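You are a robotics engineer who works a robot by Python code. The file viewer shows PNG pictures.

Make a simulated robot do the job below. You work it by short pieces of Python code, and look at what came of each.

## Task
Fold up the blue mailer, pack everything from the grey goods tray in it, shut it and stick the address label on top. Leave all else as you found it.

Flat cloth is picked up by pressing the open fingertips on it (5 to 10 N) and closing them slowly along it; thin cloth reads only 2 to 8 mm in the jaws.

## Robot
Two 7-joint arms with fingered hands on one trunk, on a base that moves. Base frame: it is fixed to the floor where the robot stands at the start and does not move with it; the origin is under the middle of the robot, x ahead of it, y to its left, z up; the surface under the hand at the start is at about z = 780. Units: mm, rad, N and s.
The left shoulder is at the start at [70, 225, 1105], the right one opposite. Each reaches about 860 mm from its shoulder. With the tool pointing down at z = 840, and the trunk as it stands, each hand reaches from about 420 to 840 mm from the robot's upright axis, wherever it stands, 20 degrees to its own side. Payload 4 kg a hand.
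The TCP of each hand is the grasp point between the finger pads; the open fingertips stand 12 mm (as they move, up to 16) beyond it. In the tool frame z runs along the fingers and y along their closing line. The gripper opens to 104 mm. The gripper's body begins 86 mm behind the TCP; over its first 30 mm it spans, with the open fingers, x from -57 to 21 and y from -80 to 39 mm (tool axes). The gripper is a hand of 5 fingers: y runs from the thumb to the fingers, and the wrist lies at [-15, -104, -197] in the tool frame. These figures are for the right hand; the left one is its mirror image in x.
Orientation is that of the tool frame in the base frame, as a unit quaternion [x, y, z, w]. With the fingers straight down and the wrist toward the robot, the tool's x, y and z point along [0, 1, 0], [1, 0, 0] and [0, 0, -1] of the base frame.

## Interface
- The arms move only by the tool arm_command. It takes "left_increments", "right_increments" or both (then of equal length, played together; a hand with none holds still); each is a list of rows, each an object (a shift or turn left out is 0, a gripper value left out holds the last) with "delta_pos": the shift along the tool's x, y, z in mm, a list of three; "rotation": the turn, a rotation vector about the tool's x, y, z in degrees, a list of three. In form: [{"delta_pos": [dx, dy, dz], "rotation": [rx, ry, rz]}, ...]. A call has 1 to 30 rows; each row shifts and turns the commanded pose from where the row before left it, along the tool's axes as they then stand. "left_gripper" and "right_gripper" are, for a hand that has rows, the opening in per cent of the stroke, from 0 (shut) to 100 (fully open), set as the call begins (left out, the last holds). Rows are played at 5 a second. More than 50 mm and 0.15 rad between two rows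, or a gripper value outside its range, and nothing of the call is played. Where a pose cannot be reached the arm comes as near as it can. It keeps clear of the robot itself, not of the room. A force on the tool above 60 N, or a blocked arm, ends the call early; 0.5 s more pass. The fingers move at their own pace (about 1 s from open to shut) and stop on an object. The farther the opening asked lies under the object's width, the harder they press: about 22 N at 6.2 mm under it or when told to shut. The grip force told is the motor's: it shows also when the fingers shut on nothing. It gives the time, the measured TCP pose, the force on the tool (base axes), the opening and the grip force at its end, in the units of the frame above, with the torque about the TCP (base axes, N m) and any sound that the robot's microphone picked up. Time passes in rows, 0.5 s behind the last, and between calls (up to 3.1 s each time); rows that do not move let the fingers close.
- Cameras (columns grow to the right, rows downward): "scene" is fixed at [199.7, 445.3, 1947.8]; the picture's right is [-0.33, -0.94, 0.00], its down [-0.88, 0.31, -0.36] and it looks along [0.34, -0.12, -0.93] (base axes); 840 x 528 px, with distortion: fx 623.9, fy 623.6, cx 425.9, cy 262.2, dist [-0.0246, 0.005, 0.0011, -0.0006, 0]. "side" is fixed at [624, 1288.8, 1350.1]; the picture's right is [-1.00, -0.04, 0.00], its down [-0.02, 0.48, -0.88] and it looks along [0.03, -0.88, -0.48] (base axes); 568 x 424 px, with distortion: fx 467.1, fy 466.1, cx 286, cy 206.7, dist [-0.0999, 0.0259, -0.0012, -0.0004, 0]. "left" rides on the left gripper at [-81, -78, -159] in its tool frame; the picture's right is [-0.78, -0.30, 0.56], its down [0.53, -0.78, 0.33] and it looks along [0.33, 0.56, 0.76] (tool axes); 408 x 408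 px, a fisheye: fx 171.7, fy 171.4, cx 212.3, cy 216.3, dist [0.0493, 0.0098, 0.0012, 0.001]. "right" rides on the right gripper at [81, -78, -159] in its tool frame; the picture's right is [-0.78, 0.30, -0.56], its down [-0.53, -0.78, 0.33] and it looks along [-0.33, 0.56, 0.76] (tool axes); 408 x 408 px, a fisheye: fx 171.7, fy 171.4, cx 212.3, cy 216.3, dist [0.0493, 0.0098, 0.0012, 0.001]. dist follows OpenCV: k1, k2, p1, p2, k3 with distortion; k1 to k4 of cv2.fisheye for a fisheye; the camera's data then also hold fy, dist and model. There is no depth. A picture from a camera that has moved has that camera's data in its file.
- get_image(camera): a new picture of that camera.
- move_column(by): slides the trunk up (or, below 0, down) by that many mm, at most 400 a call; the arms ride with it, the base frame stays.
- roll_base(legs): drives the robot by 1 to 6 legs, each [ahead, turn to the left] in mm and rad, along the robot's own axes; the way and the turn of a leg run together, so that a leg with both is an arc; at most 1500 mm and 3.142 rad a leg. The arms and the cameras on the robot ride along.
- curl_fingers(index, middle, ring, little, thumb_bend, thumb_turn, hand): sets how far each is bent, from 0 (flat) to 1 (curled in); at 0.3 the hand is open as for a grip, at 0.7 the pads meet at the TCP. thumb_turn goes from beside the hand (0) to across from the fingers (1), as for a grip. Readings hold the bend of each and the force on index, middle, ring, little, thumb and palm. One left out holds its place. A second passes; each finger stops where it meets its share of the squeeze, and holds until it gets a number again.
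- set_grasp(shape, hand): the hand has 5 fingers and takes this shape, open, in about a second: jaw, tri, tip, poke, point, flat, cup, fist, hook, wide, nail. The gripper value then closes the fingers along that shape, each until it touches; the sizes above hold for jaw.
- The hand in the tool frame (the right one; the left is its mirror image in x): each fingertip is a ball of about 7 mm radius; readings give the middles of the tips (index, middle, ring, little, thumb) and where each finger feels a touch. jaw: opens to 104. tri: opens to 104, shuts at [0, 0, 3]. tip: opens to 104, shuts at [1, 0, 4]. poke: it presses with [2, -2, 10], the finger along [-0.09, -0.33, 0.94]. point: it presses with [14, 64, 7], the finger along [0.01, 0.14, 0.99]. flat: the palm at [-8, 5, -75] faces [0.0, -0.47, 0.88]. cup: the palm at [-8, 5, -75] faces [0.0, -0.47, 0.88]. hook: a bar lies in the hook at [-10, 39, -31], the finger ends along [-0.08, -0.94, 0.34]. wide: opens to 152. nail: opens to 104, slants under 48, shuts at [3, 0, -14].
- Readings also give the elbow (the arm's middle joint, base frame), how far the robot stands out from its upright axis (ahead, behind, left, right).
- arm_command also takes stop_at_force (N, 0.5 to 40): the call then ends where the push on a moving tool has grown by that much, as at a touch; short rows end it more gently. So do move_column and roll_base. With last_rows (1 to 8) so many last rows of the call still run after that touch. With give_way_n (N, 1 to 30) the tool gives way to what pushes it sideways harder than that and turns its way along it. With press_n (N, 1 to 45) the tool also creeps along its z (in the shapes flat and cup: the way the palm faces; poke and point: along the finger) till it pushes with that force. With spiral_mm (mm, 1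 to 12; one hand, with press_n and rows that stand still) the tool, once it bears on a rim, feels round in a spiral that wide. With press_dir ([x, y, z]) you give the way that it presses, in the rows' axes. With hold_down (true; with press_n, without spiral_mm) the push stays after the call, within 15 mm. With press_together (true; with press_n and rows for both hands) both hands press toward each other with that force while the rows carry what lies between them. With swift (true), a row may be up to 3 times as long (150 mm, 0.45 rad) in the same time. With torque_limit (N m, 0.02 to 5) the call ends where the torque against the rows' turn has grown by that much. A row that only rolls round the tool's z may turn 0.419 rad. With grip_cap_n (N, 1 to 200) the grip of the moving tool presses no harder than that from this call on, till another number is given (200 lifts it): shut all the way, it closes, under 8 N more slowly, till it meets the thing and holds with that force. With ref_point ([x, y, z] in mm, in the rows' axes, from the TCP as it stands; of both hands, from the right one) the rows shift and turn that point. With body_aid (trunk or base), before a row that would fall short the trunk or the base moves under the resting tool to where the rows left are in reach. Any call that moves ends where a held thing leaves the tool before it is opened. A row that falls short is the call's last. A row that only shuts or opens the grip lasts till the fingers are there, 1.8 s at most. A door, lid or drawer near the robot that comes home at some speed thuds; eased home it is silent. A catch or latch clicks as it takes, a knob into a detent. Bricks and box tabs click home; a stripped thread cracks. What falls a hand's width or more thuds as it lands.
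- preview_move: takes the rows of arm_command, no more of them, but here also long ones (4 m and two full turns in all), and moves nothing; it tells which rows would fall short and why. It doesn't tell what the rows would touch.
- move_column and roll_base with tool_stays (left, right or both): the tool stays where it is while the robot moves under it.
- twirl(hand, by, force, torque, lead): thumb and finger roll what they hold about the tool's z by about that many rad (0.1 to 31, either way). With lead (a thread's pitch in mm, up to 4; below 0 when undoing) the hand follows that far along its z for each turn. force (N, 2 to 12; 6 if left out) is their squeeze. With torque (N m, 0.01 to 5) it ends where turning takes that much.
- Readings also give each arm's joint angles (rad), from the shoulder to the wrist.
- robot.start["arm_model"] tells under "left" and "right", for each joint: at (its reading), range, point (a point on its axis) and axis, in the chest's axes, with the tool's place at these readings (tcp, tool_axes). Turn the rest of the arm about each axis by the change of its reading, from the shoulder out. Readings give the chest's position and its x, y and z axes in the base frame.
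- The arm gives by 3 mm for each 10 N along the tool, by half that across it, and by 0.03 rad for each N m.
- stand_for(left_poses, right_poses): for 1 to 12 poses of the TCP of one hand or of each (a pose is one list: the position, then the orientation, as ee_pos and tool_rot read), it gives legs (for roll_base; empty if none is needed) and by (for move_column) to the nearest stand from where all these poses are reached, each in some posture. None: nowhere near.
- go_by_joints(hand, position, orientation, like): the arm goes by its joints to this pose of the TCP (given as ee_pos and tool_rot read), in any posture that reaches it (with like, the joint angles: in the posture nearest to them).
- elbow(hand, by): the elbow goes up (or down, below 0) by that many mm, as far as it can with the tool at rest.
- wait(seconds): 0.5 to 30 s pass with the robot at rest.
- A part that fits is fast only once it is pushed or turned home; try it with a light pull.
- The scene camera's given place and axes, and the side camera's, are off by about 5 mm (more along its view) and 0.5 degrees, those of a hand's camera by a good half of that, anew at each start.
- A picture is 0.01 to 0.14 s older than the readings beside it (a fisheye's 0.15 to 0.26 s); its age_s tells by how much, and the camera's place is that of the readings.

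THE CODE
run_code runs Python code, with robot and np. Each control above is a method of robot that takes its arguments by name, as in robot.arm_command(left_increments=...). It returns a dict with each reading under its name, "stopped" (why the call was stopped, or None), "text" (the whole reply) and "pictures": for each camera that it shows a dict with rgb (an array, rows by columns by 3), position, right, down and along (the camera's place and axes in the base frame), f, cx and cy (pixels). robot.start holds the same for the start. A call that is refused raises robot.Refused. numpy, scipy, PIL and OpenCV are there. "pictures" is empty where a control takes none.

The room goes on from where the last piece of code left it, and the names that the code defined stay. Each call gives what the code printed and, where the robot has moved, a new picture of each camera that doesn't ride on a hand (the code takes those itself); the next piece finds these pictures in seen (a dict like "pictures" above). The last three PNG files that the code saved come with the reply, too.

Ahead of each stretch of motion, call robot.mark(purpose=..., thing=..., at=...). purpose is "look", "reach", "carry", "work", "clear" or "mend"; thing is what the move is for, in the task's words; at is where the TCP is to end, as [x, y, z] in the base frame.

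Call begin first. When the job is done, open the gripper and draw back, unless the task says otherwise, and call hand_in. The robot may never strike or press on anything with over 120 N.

Request:
begin()

```text
The code runs in /workdir/runs/start0.
time: 0.0
left_ee_pos: [443.3, 265.0, 976.1]
left_tool_rot: [0.707, 0.707, 0.0, 0.0]
left_ft_force: [-0.4, -0.6, 0.0]
left_wrist_torque: [-0.01, 0.01, -0.01]
left_width: 103.7
left_finger_force: 0.0
left_shape: jaw
left_bend: [0.3, 0.3, 0.3, 0.3, 0.3, 0.97]
left_finger forces: [0.0, 0.0, 0.0, 0.0, 0.0, 0.0]
left_fingertips: [[-6.3, 58.4, 2.9], [10.9, 59.1, 3.6], [28.4, 59.3, 0.0], [42.4, 57.2, -19.0], [0.3, -58.0, 2.0]]
left_joint angles: [0.719, 0.819, -0.218, 2.358, 0.93, -2.005, 0.756]
left_elbow: [238.2, 461.4, 945.6]
right_ee_pos: [493.2, -124.0, 1076.1]
right_tool_rot: [0.707, 0.707, 0.0, 0.0]
right_ft_force: [0.2, -0.2, 0.1]
right_wrist_torque: [-0.01, 0.0, -0.04]
right_width: 103.9
right_finger_force: 0.0
right_shape: jaw
right_bend: [0.3, 0.3, 0.3, 0.3, 0.3, 0.97]
right_finger forces: [0.0, 0.0, 0.0, 0.1, 0.0, 0.0]
right_fingertips: [[6.1, 57.6, 3.4], [-10.9, 59.5, 3.5], [-27.7, 58.8, 0.4], [-43.0, 57.1, -18.8], [0.2, -59.1, 2.5]]
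right_joint angles: [1.513, 0.588, -0.915, 2.035, 1.119, -1.984, 1.157]
right_elbow: [354.0, -398.4, 1102.2]
trunk travel left (down, up): [-600.0, 340.0]
robot x, y, heading: [-1.8, 1.0, -0.002]
stands out: [570.0, 270.0, 543.0, 472.0]
chest position: [0.4, -0.3, 1105.3]
chest axes: [[1.0, 0.0, -0.0002], [0.0, 1.0, -0.0001], [0.0002, 0.0001, 1.0]]
at 0 s; pictures: scene, side
```

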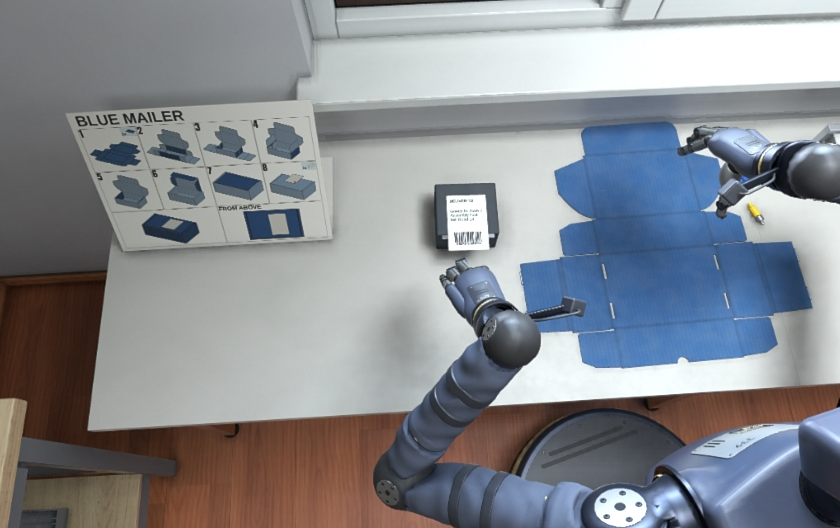

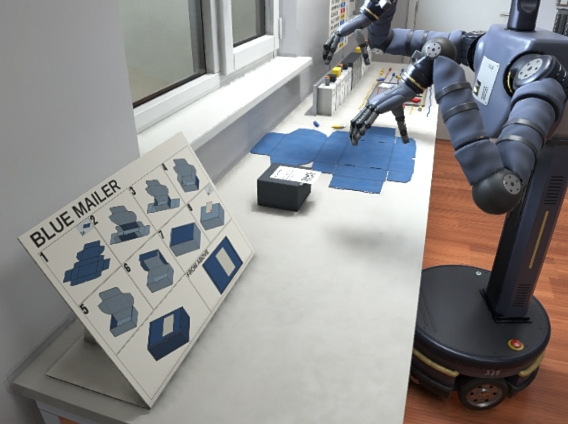

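```python
from PIL import Image
import cv2
print(robot.start.keys())
P=robot.start['pictures']
for k,v in P.items():
    print(k,{a:b for a,b in v.items() if a!='rgb'})
def save(img,name,box=None,s=1):
    im=Image.fromarray(np.asarray(img).astype(np.uint8))
    if box: im=im.crop(box)
    if s!=1: im=im.resize((int(im.width*s),int(im.height*s)),Image.LANCZOS)
    im.save(name)
save(P['scene']['rgb'],'a.png',(60,90,340,260),5)
for c in ['left','right']:
    r=robot.get_image(camera=c)
    print(r.keys())
    save(r['pictures'][c]['rgb'],c+'.png',None,2.5)
print(robot.start['arm_model'])
```

```text
dict_keys(['stopped', 'text', 'time', 'left_ee_pos', 'left_tool_rot', 'left_ft_force', 'left_wrist_torque', 'left_width', 'left_finger_force', 'left_shape', 'left_bend', 'left_finger forces', 'left_fingertips', 'left_joint angles', 'left_elbow', 'right_ee_pos', 'right_tool_rot', 'right_ft_force', 'right_wrist_torque', 'right_width', 'right_finger_force', 'right_shape', 'right_bend', 'right_finger forces', 'right_fingertips', 'right_joint angles', 'right_elbow', 'trunk travel left (down, up)', 'robot x, y, heading', 'stands out', 'chest position', 'chest axes', 'pictures', 'arm_model'])
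scene {'position': array([ 199.7,  445.3, 1947.8]), 'right': array([-0.3284, -0.9445,  0.    ]), 'down': array([-0.8819,  0.3066, -0.358 ]), 'along': array([ 0.3382, -0.1176, -0.9337]), 'f': 623.9, 'cx': 425.9, 'cy': 262.2, 'fy': 623.6, 'dist': array([-0.0246,  0.005 ,  0.0011, -0.0006,  0.    ]), 'model': 'radial', 'age_s': 0.095}
right {'position': array([ 413.8,  -43.1, 1236. ]), 'right': array([ 0.296 , -0.7765,  0.5562]), 'down': array([-0.7776, -0.5341, -0.3318]), 'along': array([ 0.5547, -0.3343, -0.7619]), 'f': 171.7, 'cx': 212.3, 'cy': 216.3, 'fy': 171.4, 'dist': array([0.0493, 0.0098, 0.0012, 0.001 ]), 'model': 'fisheye', 'age_s': 0.235}
left {'position': array([ 364.5,  183.6, 1135.2]), 'right': array([-0.2956, -0.7773, -0.5554]), 'down': array([-0.777 ,  0.5339, -0.3336]), 'along': array([ 0.5558,  0.3328, -0.7618]), 'f': 171.7, 'cx': 212.3, 'cy': 216.3, 'fy': 171.4, 'dist': array([0.0493, 0.0098, 0.0012, 0.001 ]), 'model': 'fisheye', 'age_s': 0.214}
side {'position': array([ 624. , 1288.8, 1350.1]), 'right': array([-0.9994, -0.0351,  0.    ]), 'down': array([-0.0169,  0.48  , -0.8771]), 'along': array([ 0.0308, -0.8765, -0.4803]), 'f': 467.1, 'cx': 286.0, 'cy': 206.7, 'fy': 466.1, 'dist': array([-0.0999,  0.0259, -0.0012, -0.0004,  0.    ]), 'model': 'radial', 'age_s': 0.089}
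dict_keys(['stopped', 'text', 'taken', 'pictures'])
dict_keys(['stopped', 'text', 'taken', 'pictures'])
{'left': {'at': [0.7189, 0.81891, -0.21782, 2.35742, 0.93026, -2.00626, 0.75485], 'range': [[-1.15192, 2.96706], [-0.40143, 2.56563], [-2.56563, 2.56563], [0.03491, 2.51327], [-2.86234, 2.86234], [-2.00713, 2.00713], [-3.00197, 3.00197]], 'point': [[69.8, 154.9, 0.1], [69.8, 224.9, 0.1], [114.4, 297.2, -50.8], [235.1, 463.0, -159.0], [280.4, 409.6, -86.0], [338.2, 278.6, 68.7], [371.3, 278.6, 24.8]], 'axis': [[0.0, -1.0, -0.0001], [0.7525, 0.0, 0.6586], [-0.4499, -0.7304, 0.5139], [0.3071, -0.6669, -0.6789], [-0.2738, 0.6213, -0.7342], [-0.5472, -0.7284, -0.4123], [-0.6017, -0.0001, 0.7987]], 'slides': [False, False, False, False, False, False, False], 'tcp': [442.6, 263.7, -128.5], 'tool_axes': [[-0.0002, 1.0, 0.0001], [1.0, 0.0002, -0.0002], [-0.0002, 0.0001, -1.0]]}, 'right': {'at': [1.5132, 0.58765, -0.91525, 2.03436, 1.11823, -1.98514, 1.15698], 'range': [[-1.15192, 2.96706], [-0.40143, 2.56563], [-2.56563, 2.56563], [0.03491, 2.51327], [-2.86234, 2.86234], [-2.00713, 2.00713], [-3.00197, 3.00197]], 'point': [[69.8, -155.1, 0.1], [69.8, -225.1, 0.1], [152.1, -280.0, -4.7], [353.5, -394.8, -4.1], [377.8, -315.7, 54.2], [388.8, -139.1, 168.7], [421.8, -139.1, 124.7]], 'axis': [[0.0, -1.0, -0.0001], [-0.0574, 0.0001, -0.9983], [0.8308, -0.5544, -0.0478], [-0.2919, -0.5073, 0.8108], [0.0523, 0.838, 0.5432], [0.7313, -0.4025, 0.5506], [0.6015, -0.0001, -0.7989]], 'slides': [False, False, False, False, False, False, False], 'tcp': [493.1, -124.1, -28.6], 'tool_axes': [[0.0004, 1.0, 0.0001], [1.0, -0.0004, -0.0005], [-0.0005, 0.0001, -1.0]]}}
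at 0 s; pictures: a.png, left.png, right.png
```

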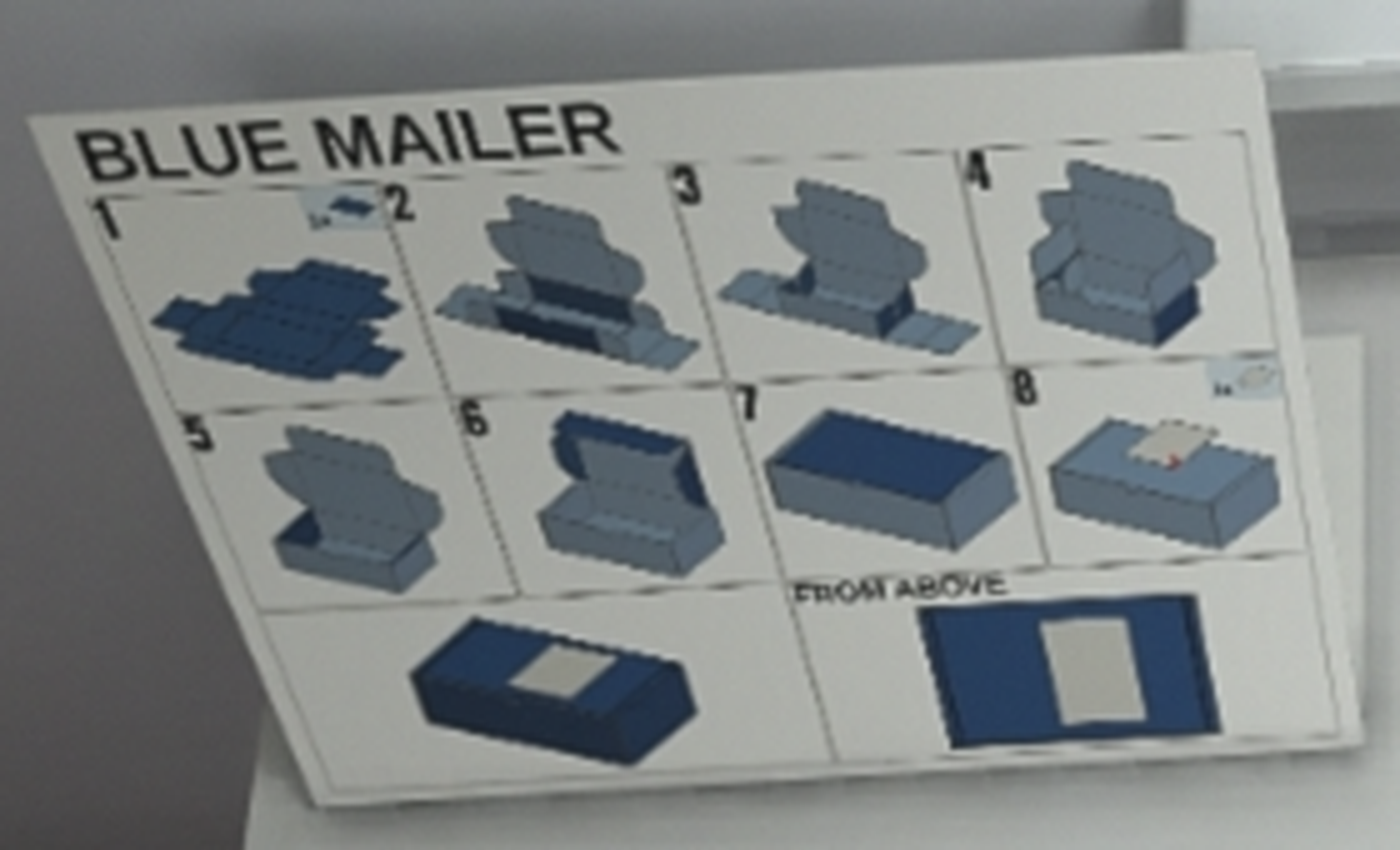

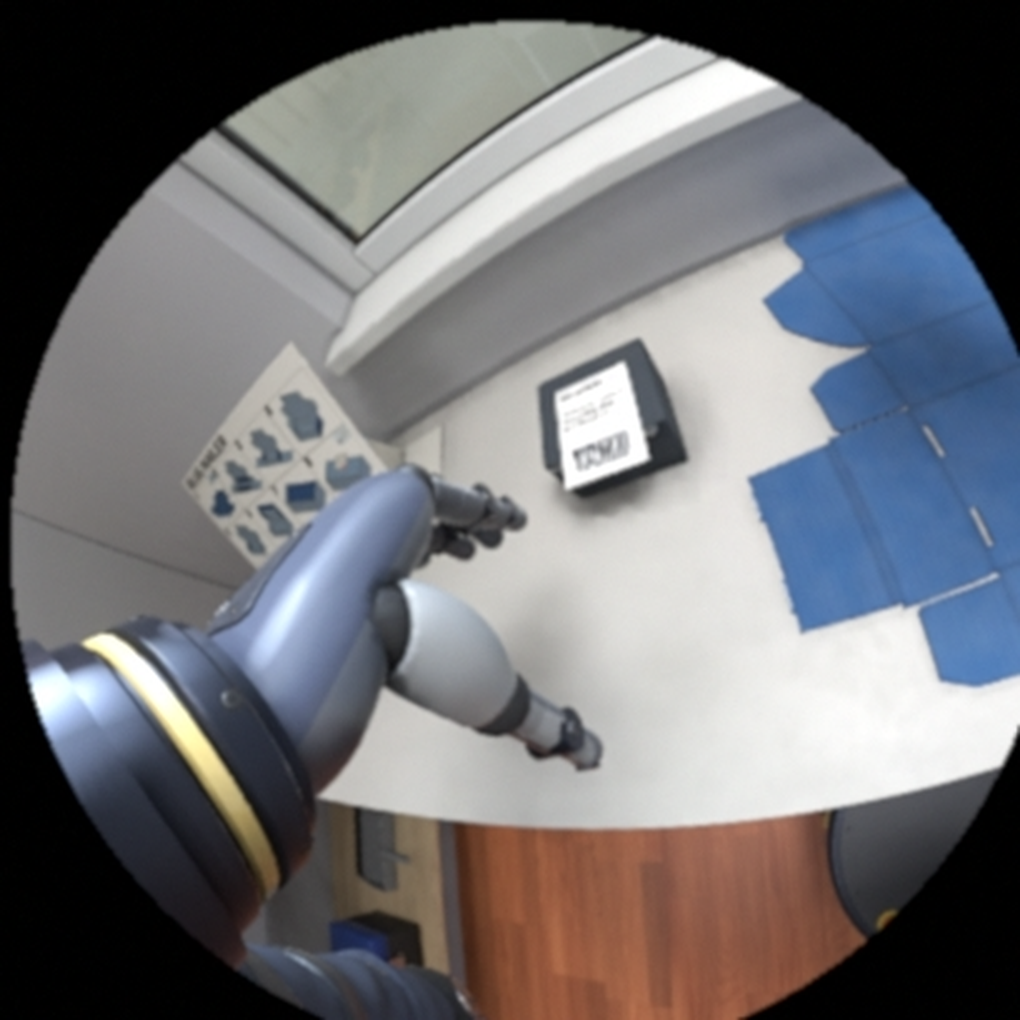

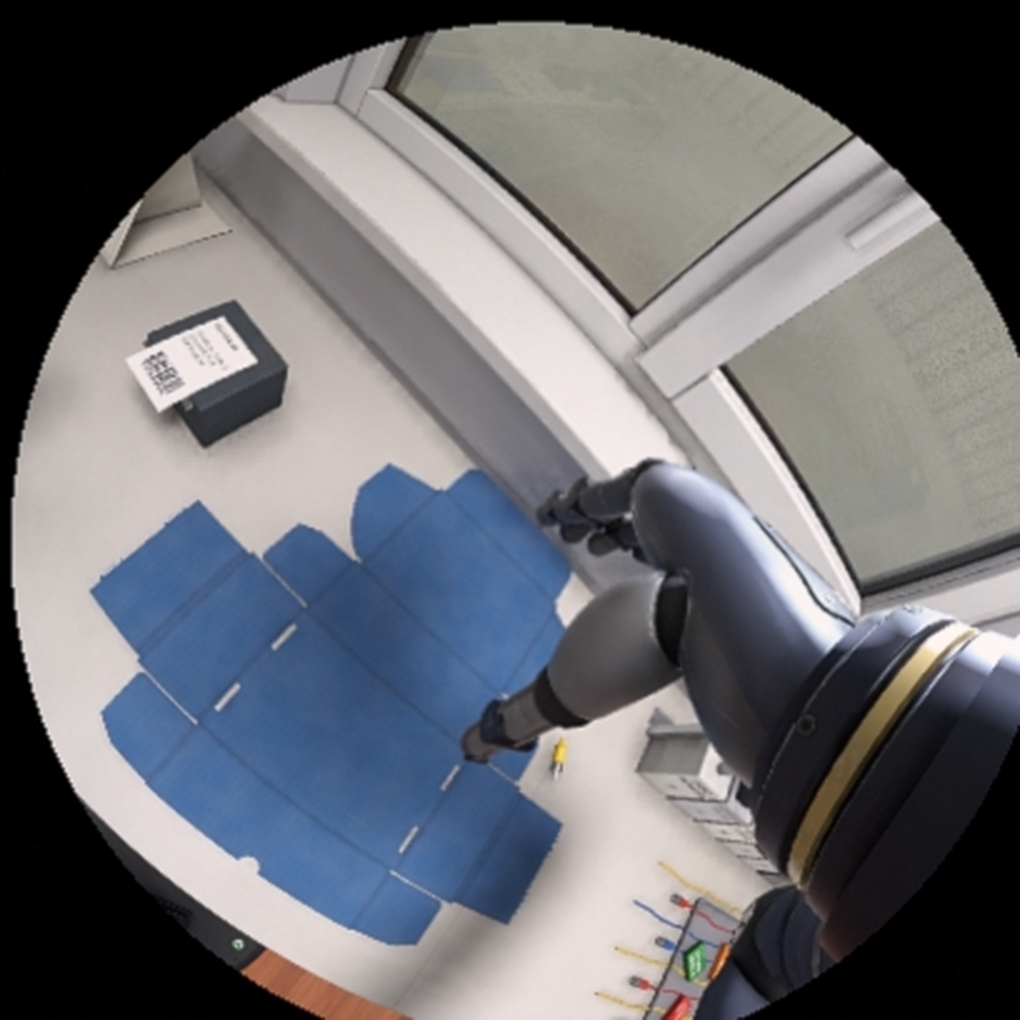

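```python
from scipy.spatial.transform import Rotation as R
from PIL import ImageDraw
def proj(c,X):
    X=np.asarray(X,float); sh=X.shape[:-1]
    d=X.reshape(-1,3)-c['position']
    x=d@c['right']; y=d@c['down']; z=d@c['along']
    k=c['dist']
    if c['model']=='fisheye':
        r=np.hypot(x,y); th=np.arctan2(r,z)
        td=th*(1+k[0]*th**2+k[1]*th**4+k[2]*th**6+k[3]*th**8)
        s=td/np.maximum(r,1e-9)
        u=c['f']*x*s+c['cx']; v=c['fy']*y*s+c['cy']
    else:
        a=x/z;b=y/z;r2=a*a+b*b
        g=1+k[0]*r2+k[1]*r2**2+k[4]*r2**3
        u=c['f']*(a*g+2*k[2]*a*b+k[3]*(r2+2*a*a))+c['cx']
        v=c['fy']*(b*g+k[2]*(r2+2*b*b)+2*k[3]*a*b)+c['cy']
        u=np.where(z>0,u,-1e4)
    return np.stack([u,v],-1).reshape(sh+(2,))
def ray(c,u,v):
    K=np.array([[c['f'],0,c['cx']],[0,c['fy'],c['cy']],[0,0,1.]])
    if c['model']=='fisheye':
        a=(u-c['cx'])/c['f'];b=(v-c['cy'])/c['fy'];td=np.hypot(a,b);k=c['dist'];th=td
        for i in range(30):
            th=th-(th*(1+k[0]*th**2+k[1]*th**4+k[2]*th**6+k[3]*th**8)-td)/(1+3*k[0]*th**2+5*k[1]*th**4+7*k[2]*th**6+9*k[3]*th**8)
        d=np.sin(th)*(a*c['right']+b*c['down'])/max(td,1e-9)+np.cos(th)*c['along']
    else:
        a,b=cv2.undistortPoints(np.array([[[u,v]]],float),K,np.array(c['dist']))[0,0]
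        d=a*c['right']+b*c['down']+c['along']
    return d/np.linalg.norm(d)
def onz(c,u,v,z=780):
    d=ray(c,u,v);return c['position']+d*(z-c['position'][2])/d[2]
def tri(obs):
    A=np.zeros((3,3));b=np.zeros(3)
    for c,u,v in obs:
        d=ray(c,u,v);M=np.eye(3)-np.outer(d,d);A+=M;b+=M@c['position']
    X=np.linalg.solve(A,b)
    return X,[np.round(proj(c,X)-[u,v],1) for c,u,v in obs]
def ortho(c,x0,x1,y0,y1,z=780,s=2,name=None,grid=50):
    xs=x1-(np.arange(int((x1-x0)*s))+.5)/s; ys=y1-(np.arange(int((y1-y0)*s))+.5)/s
    X=np.stack(list(np.meshgrid(xs,ys,indexing='ij'))+[np.full((len(xs),len(ys)),z)],-1)
    uv=proj(c,X).astype(np.float32)
    im=cv2.remap(np.asarray(c['rgb']).astype(np.uint8),uv[...,0],uv[...,1],cv2.INTER_CUBIC)
    I=Image.fromarray(im);D=ImageDraw.Draw(I)
    if grid:
        for x in np.arange(np.ceil(x0/grid)*grid,x1,grid):
            for y in np.arange(np.ceil(y0/grid)*grid,y1,grid):
                u=(y1-y)*s;v=(x1-x)*s
                D.line([u-3,v,u+3,v],fill='red');D.line([u,v-3,u,v+3],fill='red')
            D.text((2,(x1-x)*s),str(int(x)),fill='red')
        for y in np.arange(np.ceil(y0/grid)*grid,y1,grid): D.text(((y1-y)*s,2),str(int(y)),fill='red')
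    if name:I.save(name)
    return im
def pic(c): return robot.get_image(camera=c)['pictures'][c]
def avg(c,n=6):
    ps=[pic(c) for i in range(n)]
    p=dict(ps[-1]);p['rgb']=np.mean([q['rgb'] for q in ps],0).round().astype(np.uint8);return p
S0={c:avg(c) for c in ['scene','side','left','right']}
ortho(S0['scene'],200,850,-400,400,780,2,'a.png')
ortho(S0['right'],200,850,-400,400,780,2,'b.png')
ortho(S0['right'],200,900,-1000,-100,780,1.6,'c.png')
```

```text
at 0 s; pictures: a.png, b.png, c.png
```

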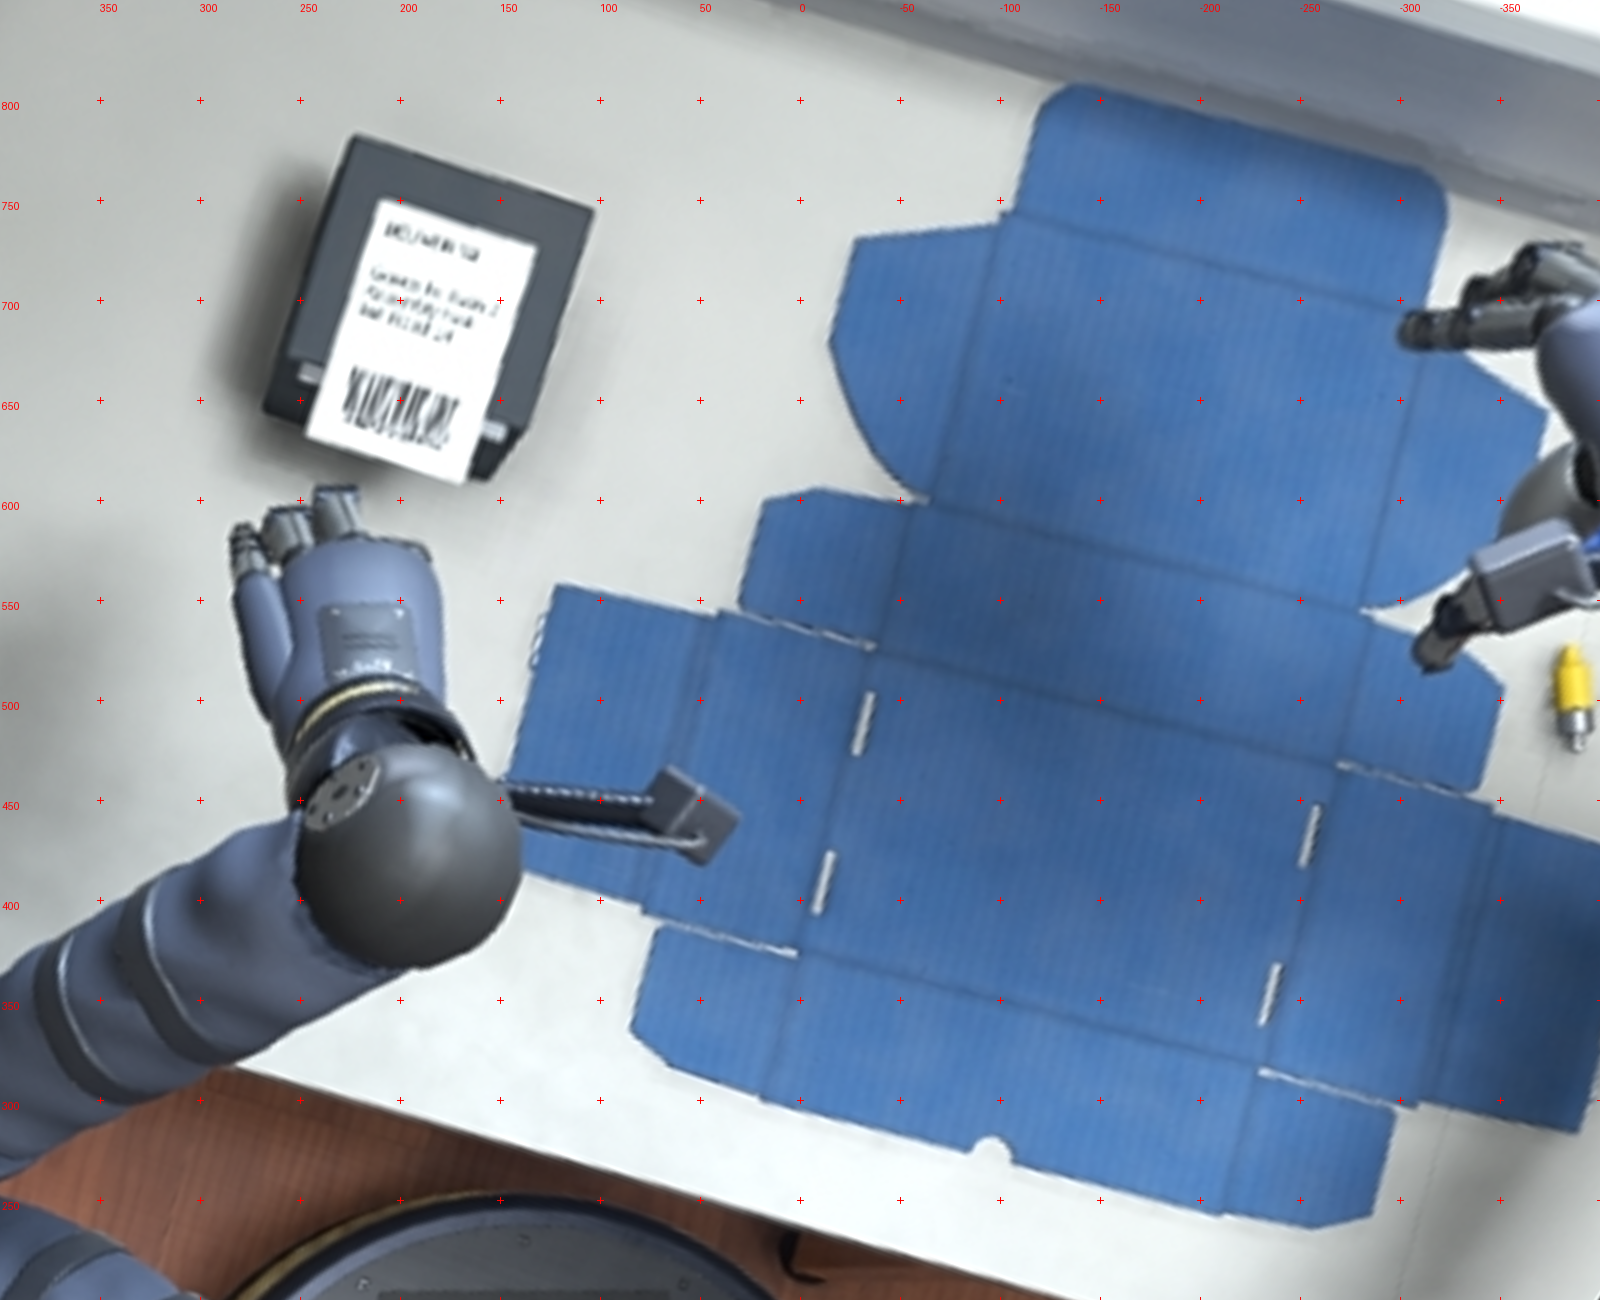

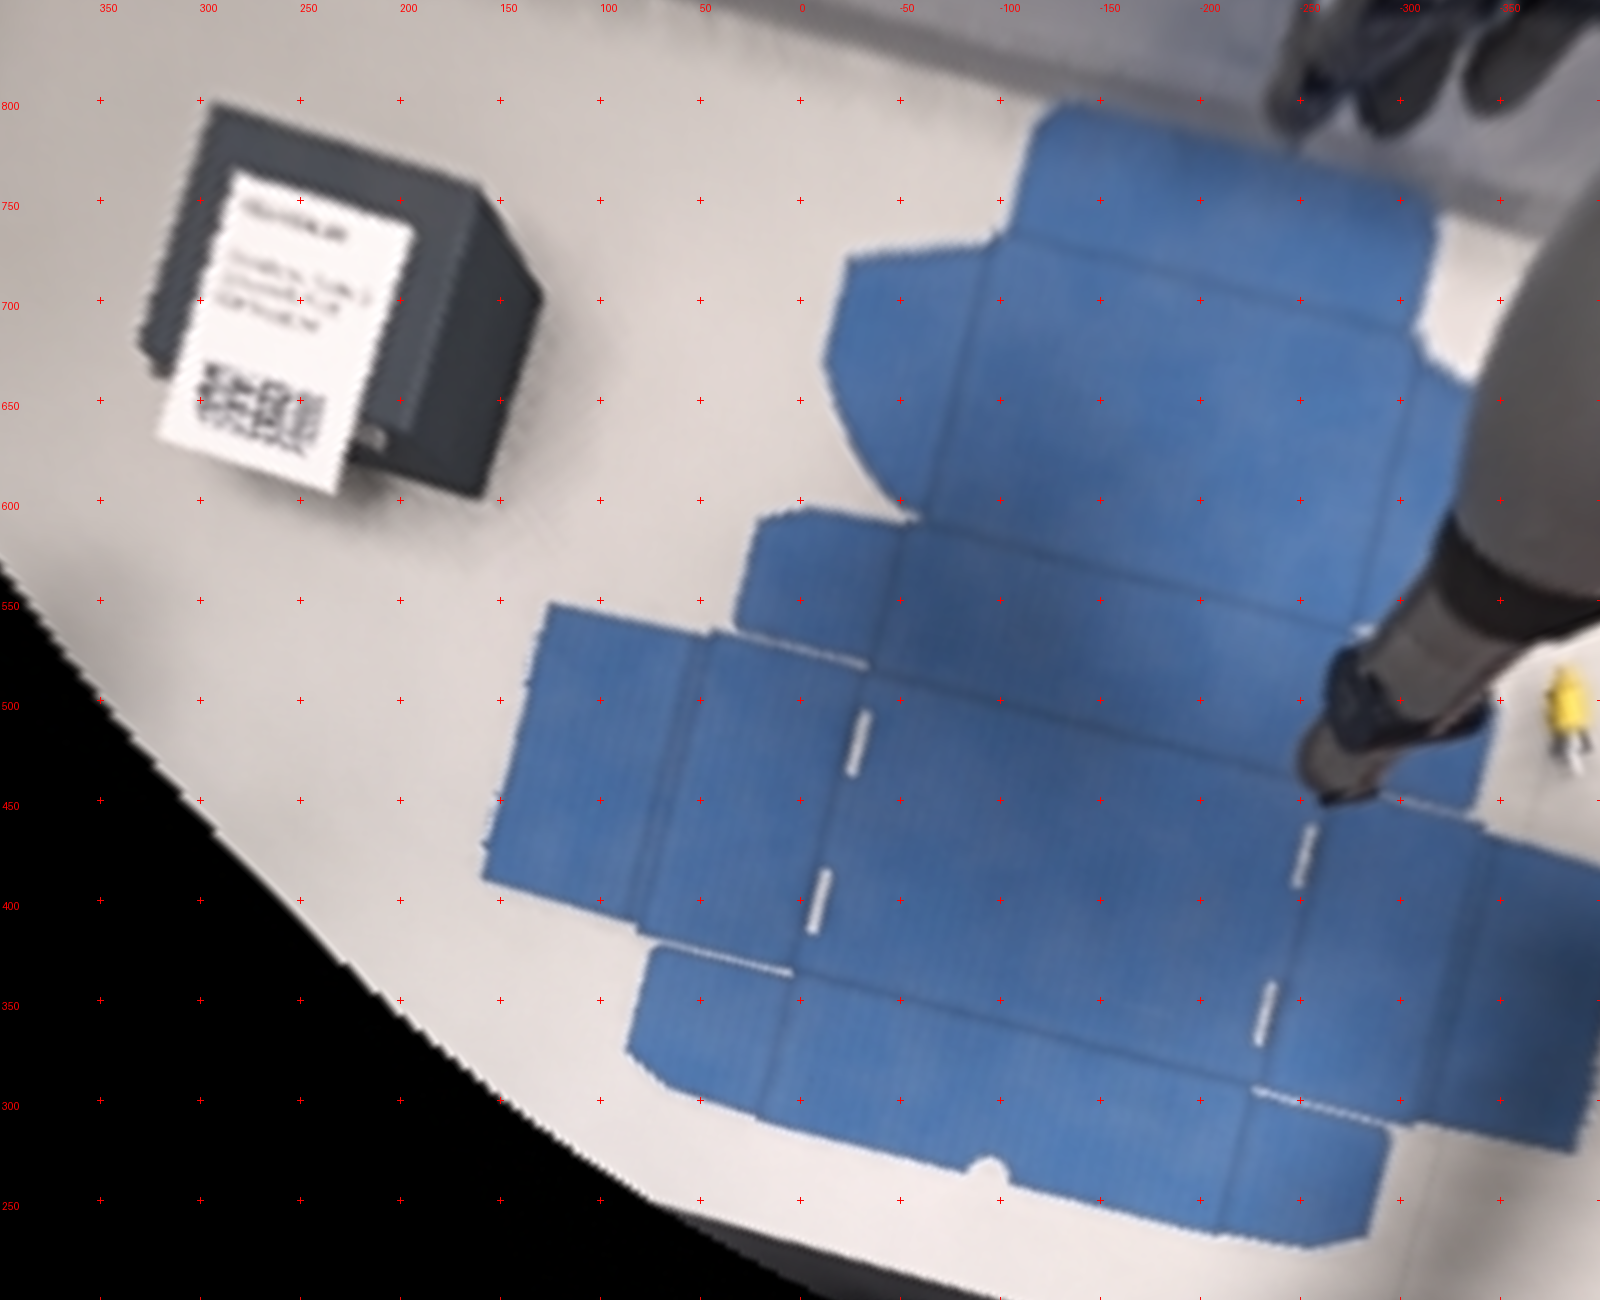

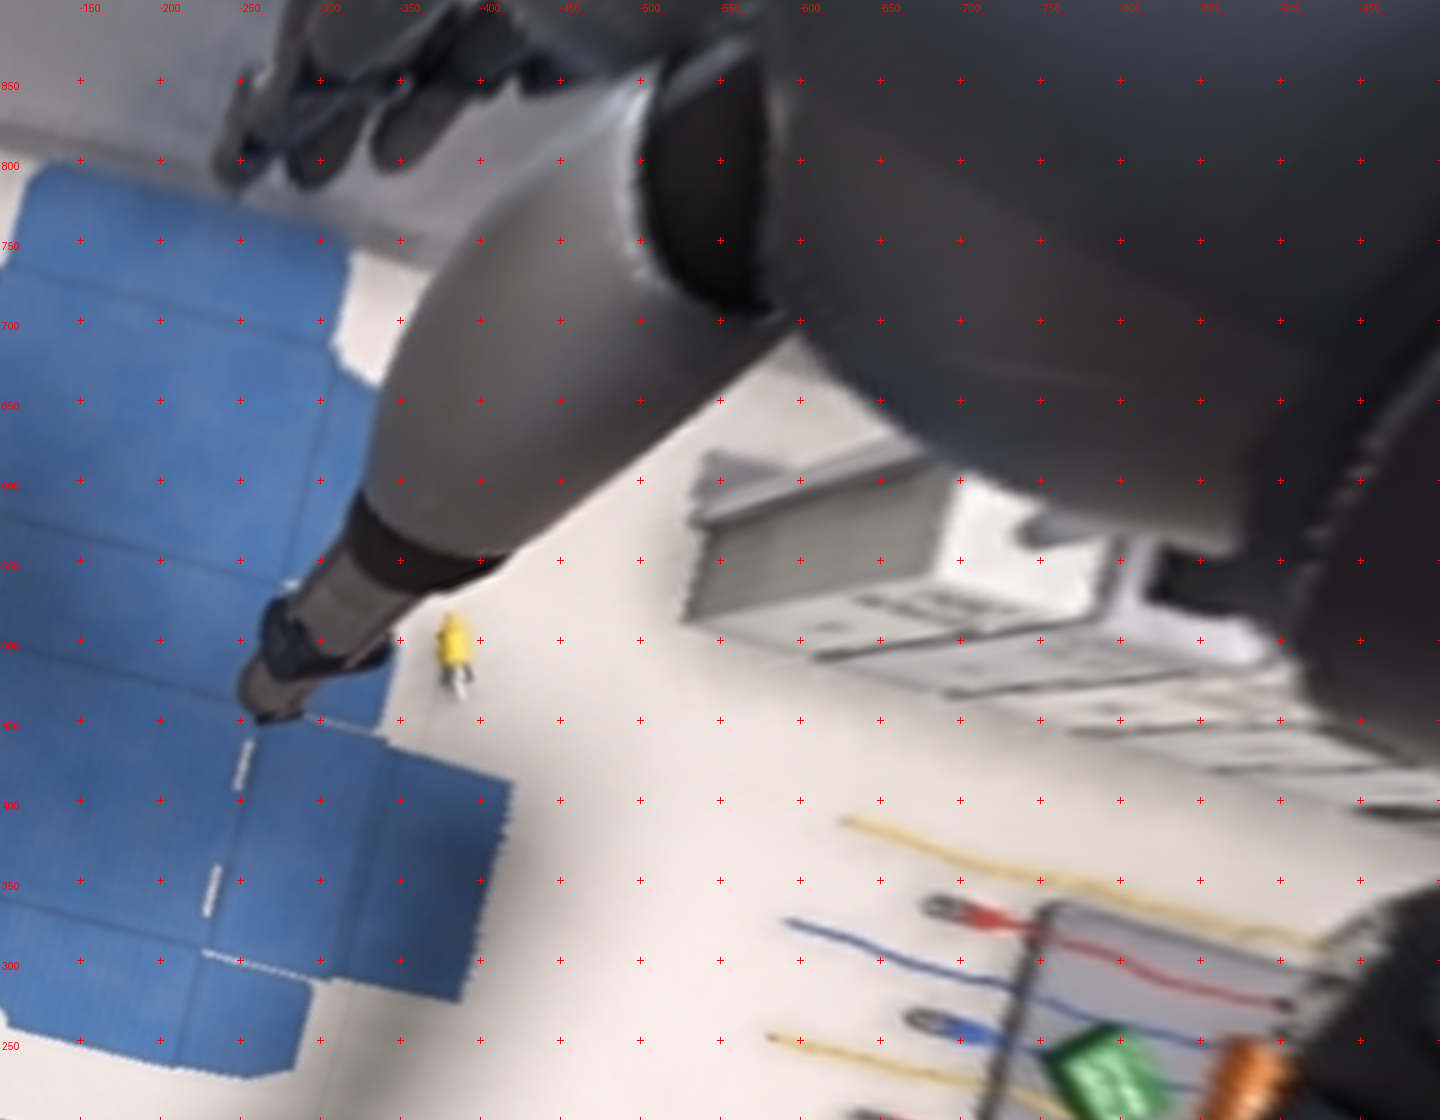

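```python
save(S0['side']['rgb'],'a.png',(230,20,470,230),6)
save(S0['right']['rgb'],'b.png',(220,300,340,408),10)
save(S0['side']['rgb'],'c.png',(10,120,270,410),5)
```

```text
at 0 s; pictures: a.png, b.png, c.png
```

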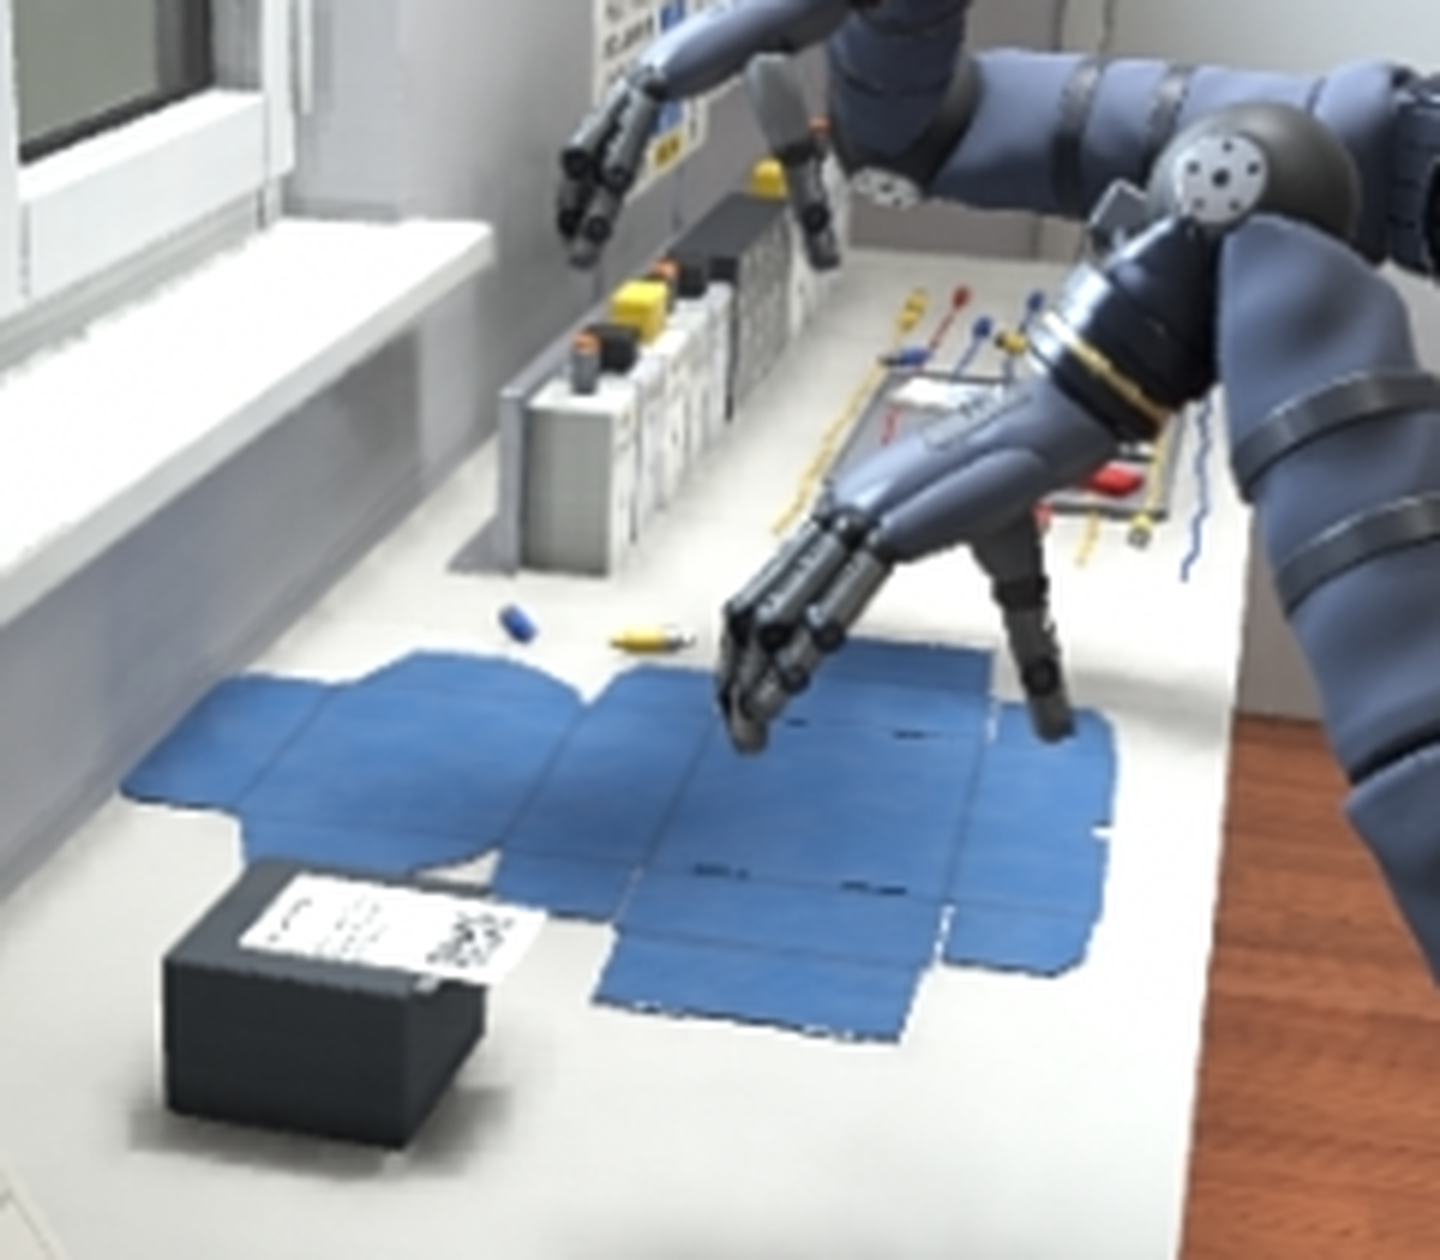

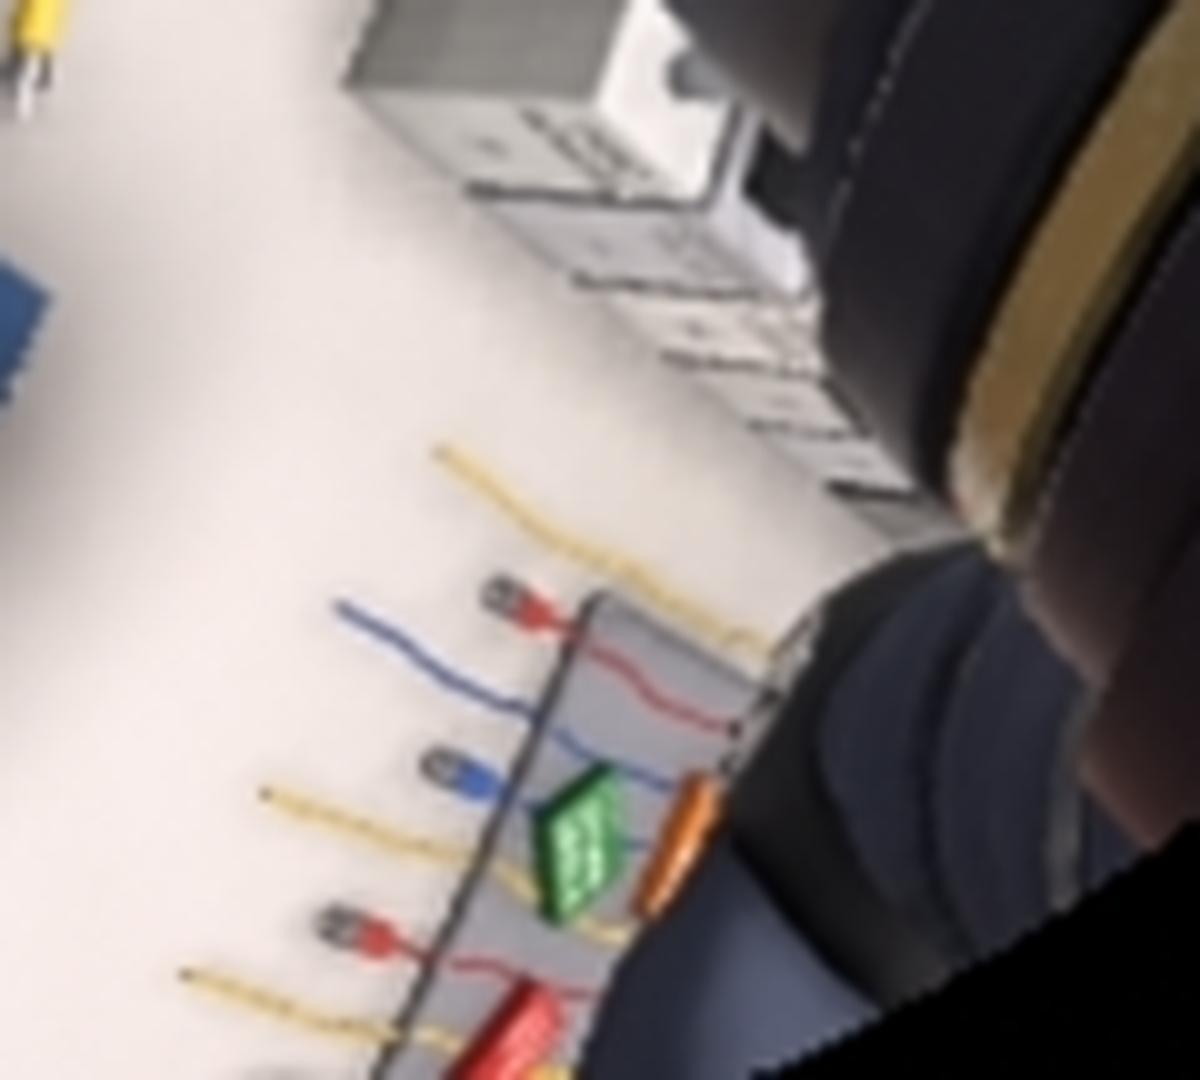

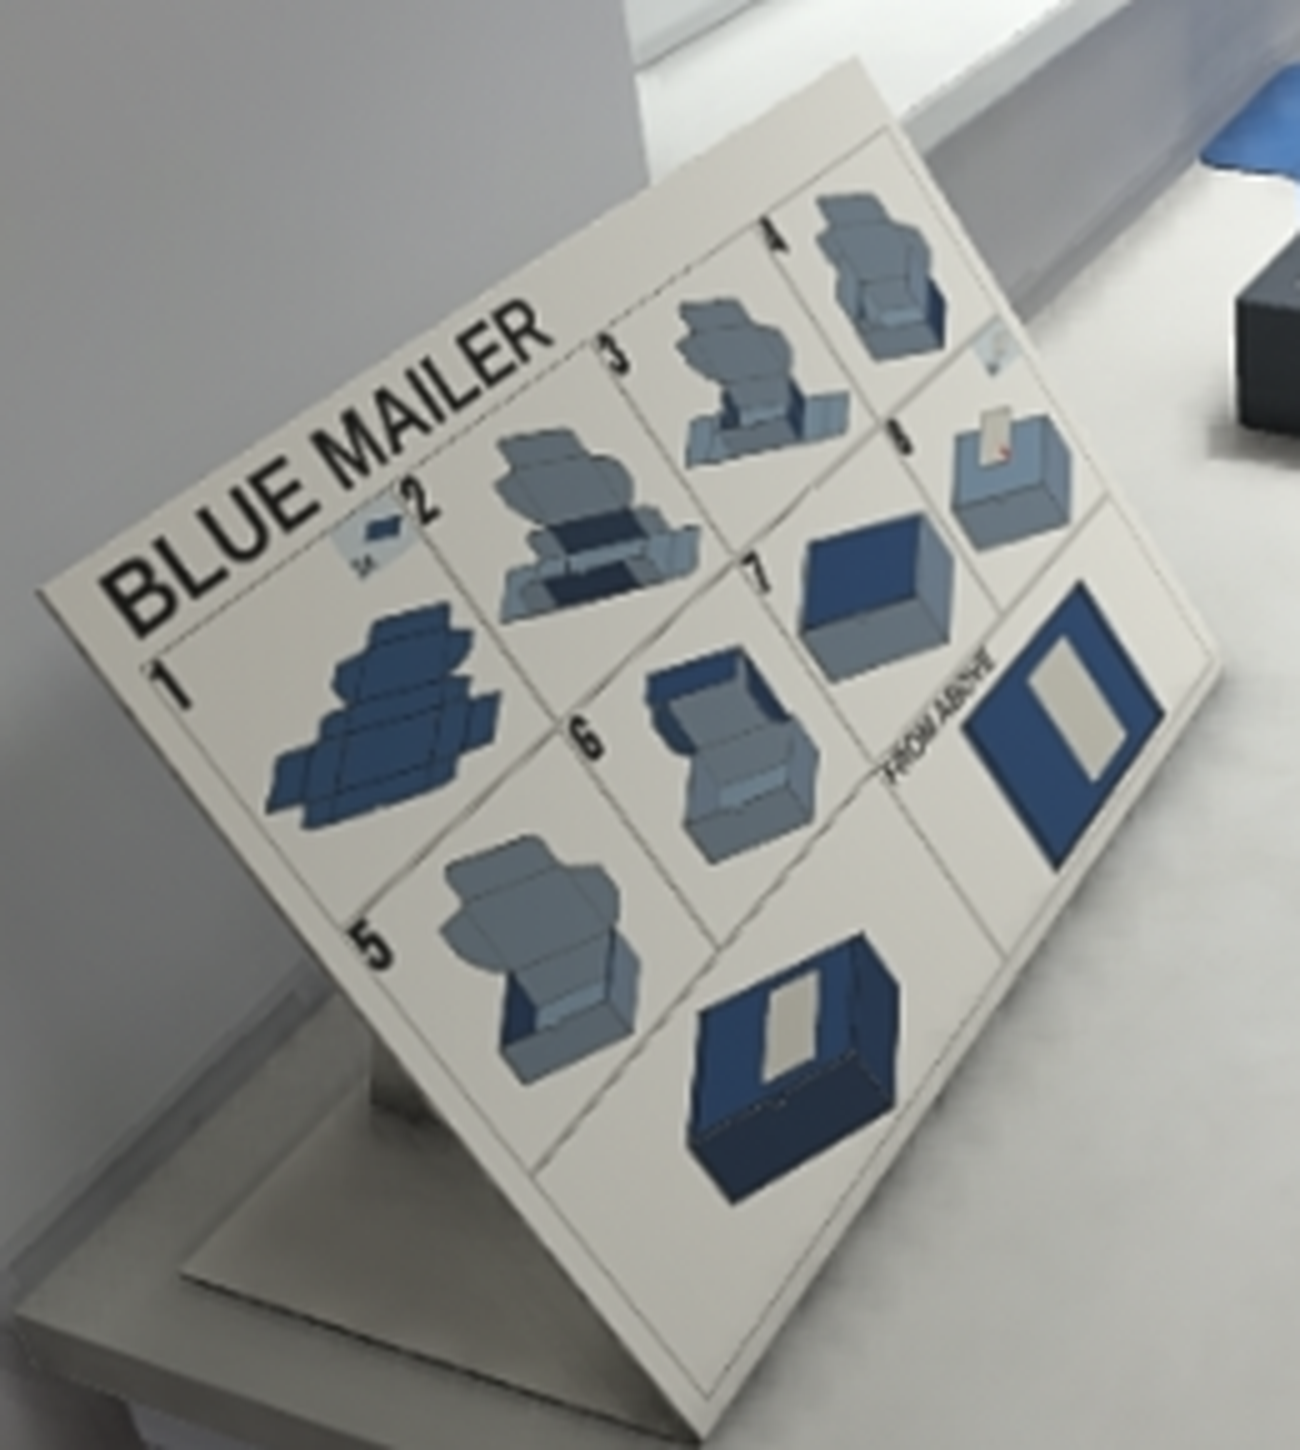

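```python
def frame(ox,oy,th,z=780):
    T=np.eye(4);T[:3,:3]=R.from_euler('z',th,degrees=True).as_matrix();T[:3,3]=[ox,oy,z];return T
def ap(T,X): return np.asarray(X,float)@T[:3,:3].T+T[:3,3]
def orthoT(c,T,x0,x1,y0,y1,z=0,s=2,name=None,grid=50,gain=1):
    xs=x1-(np.arange(int((x1-x0)*s))+.5)/s; ys=y1-(np.arange(int((y1-y0)*s))+.5)/s
    X=np.stack(list(np.meshgrid(xs,ys,indexing='ij'))+[np.full((len(xs),len(ys)),z)],-1)
    uv=proj(c,ap(T,X)).astype(np.float32)
    im=cv2.remap(np.asarray(c['rgb']).astype(np.uint8),uv[...,0],uv[...,1],cv2.INTER_CUBIC)
    I=Image.fromarray(np.clip(im*float(gain),0,255).astype(np.uint8));D=ImageDraw.Draw(I)
    if grid:
        for x in np.arange(np.ceil(x0/grid)*grid,x1,grid):
            for y in np.arange(np.ceil(y0/grid)*grid,y1,grid):
                u=(y1-y)*s;v=(x1-x)*s
                D.line([u-3,v,u+3,v],fill='red');D.line([u,v-3,u,v+3],fill='red')
            D.text((2,(x1-x)*s),str(int(x)),fill='red')
        for y in np.arange(np.ceil(y0/grid)*grid,y1,grid): D.text(((y1-y)*s,2),str(int(y)),fill='red')
    if name:I.save(name)
    return im
Tb=frame(420.5,-133.3,-14.4)
S0['scene']=avg('scene',16)
orthoT(S0['scene'],Tb,-220,400,-300,300,2,2.5,'a.png',gain=1.2)
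```

```text
at 0 s; pictures: a.png
```

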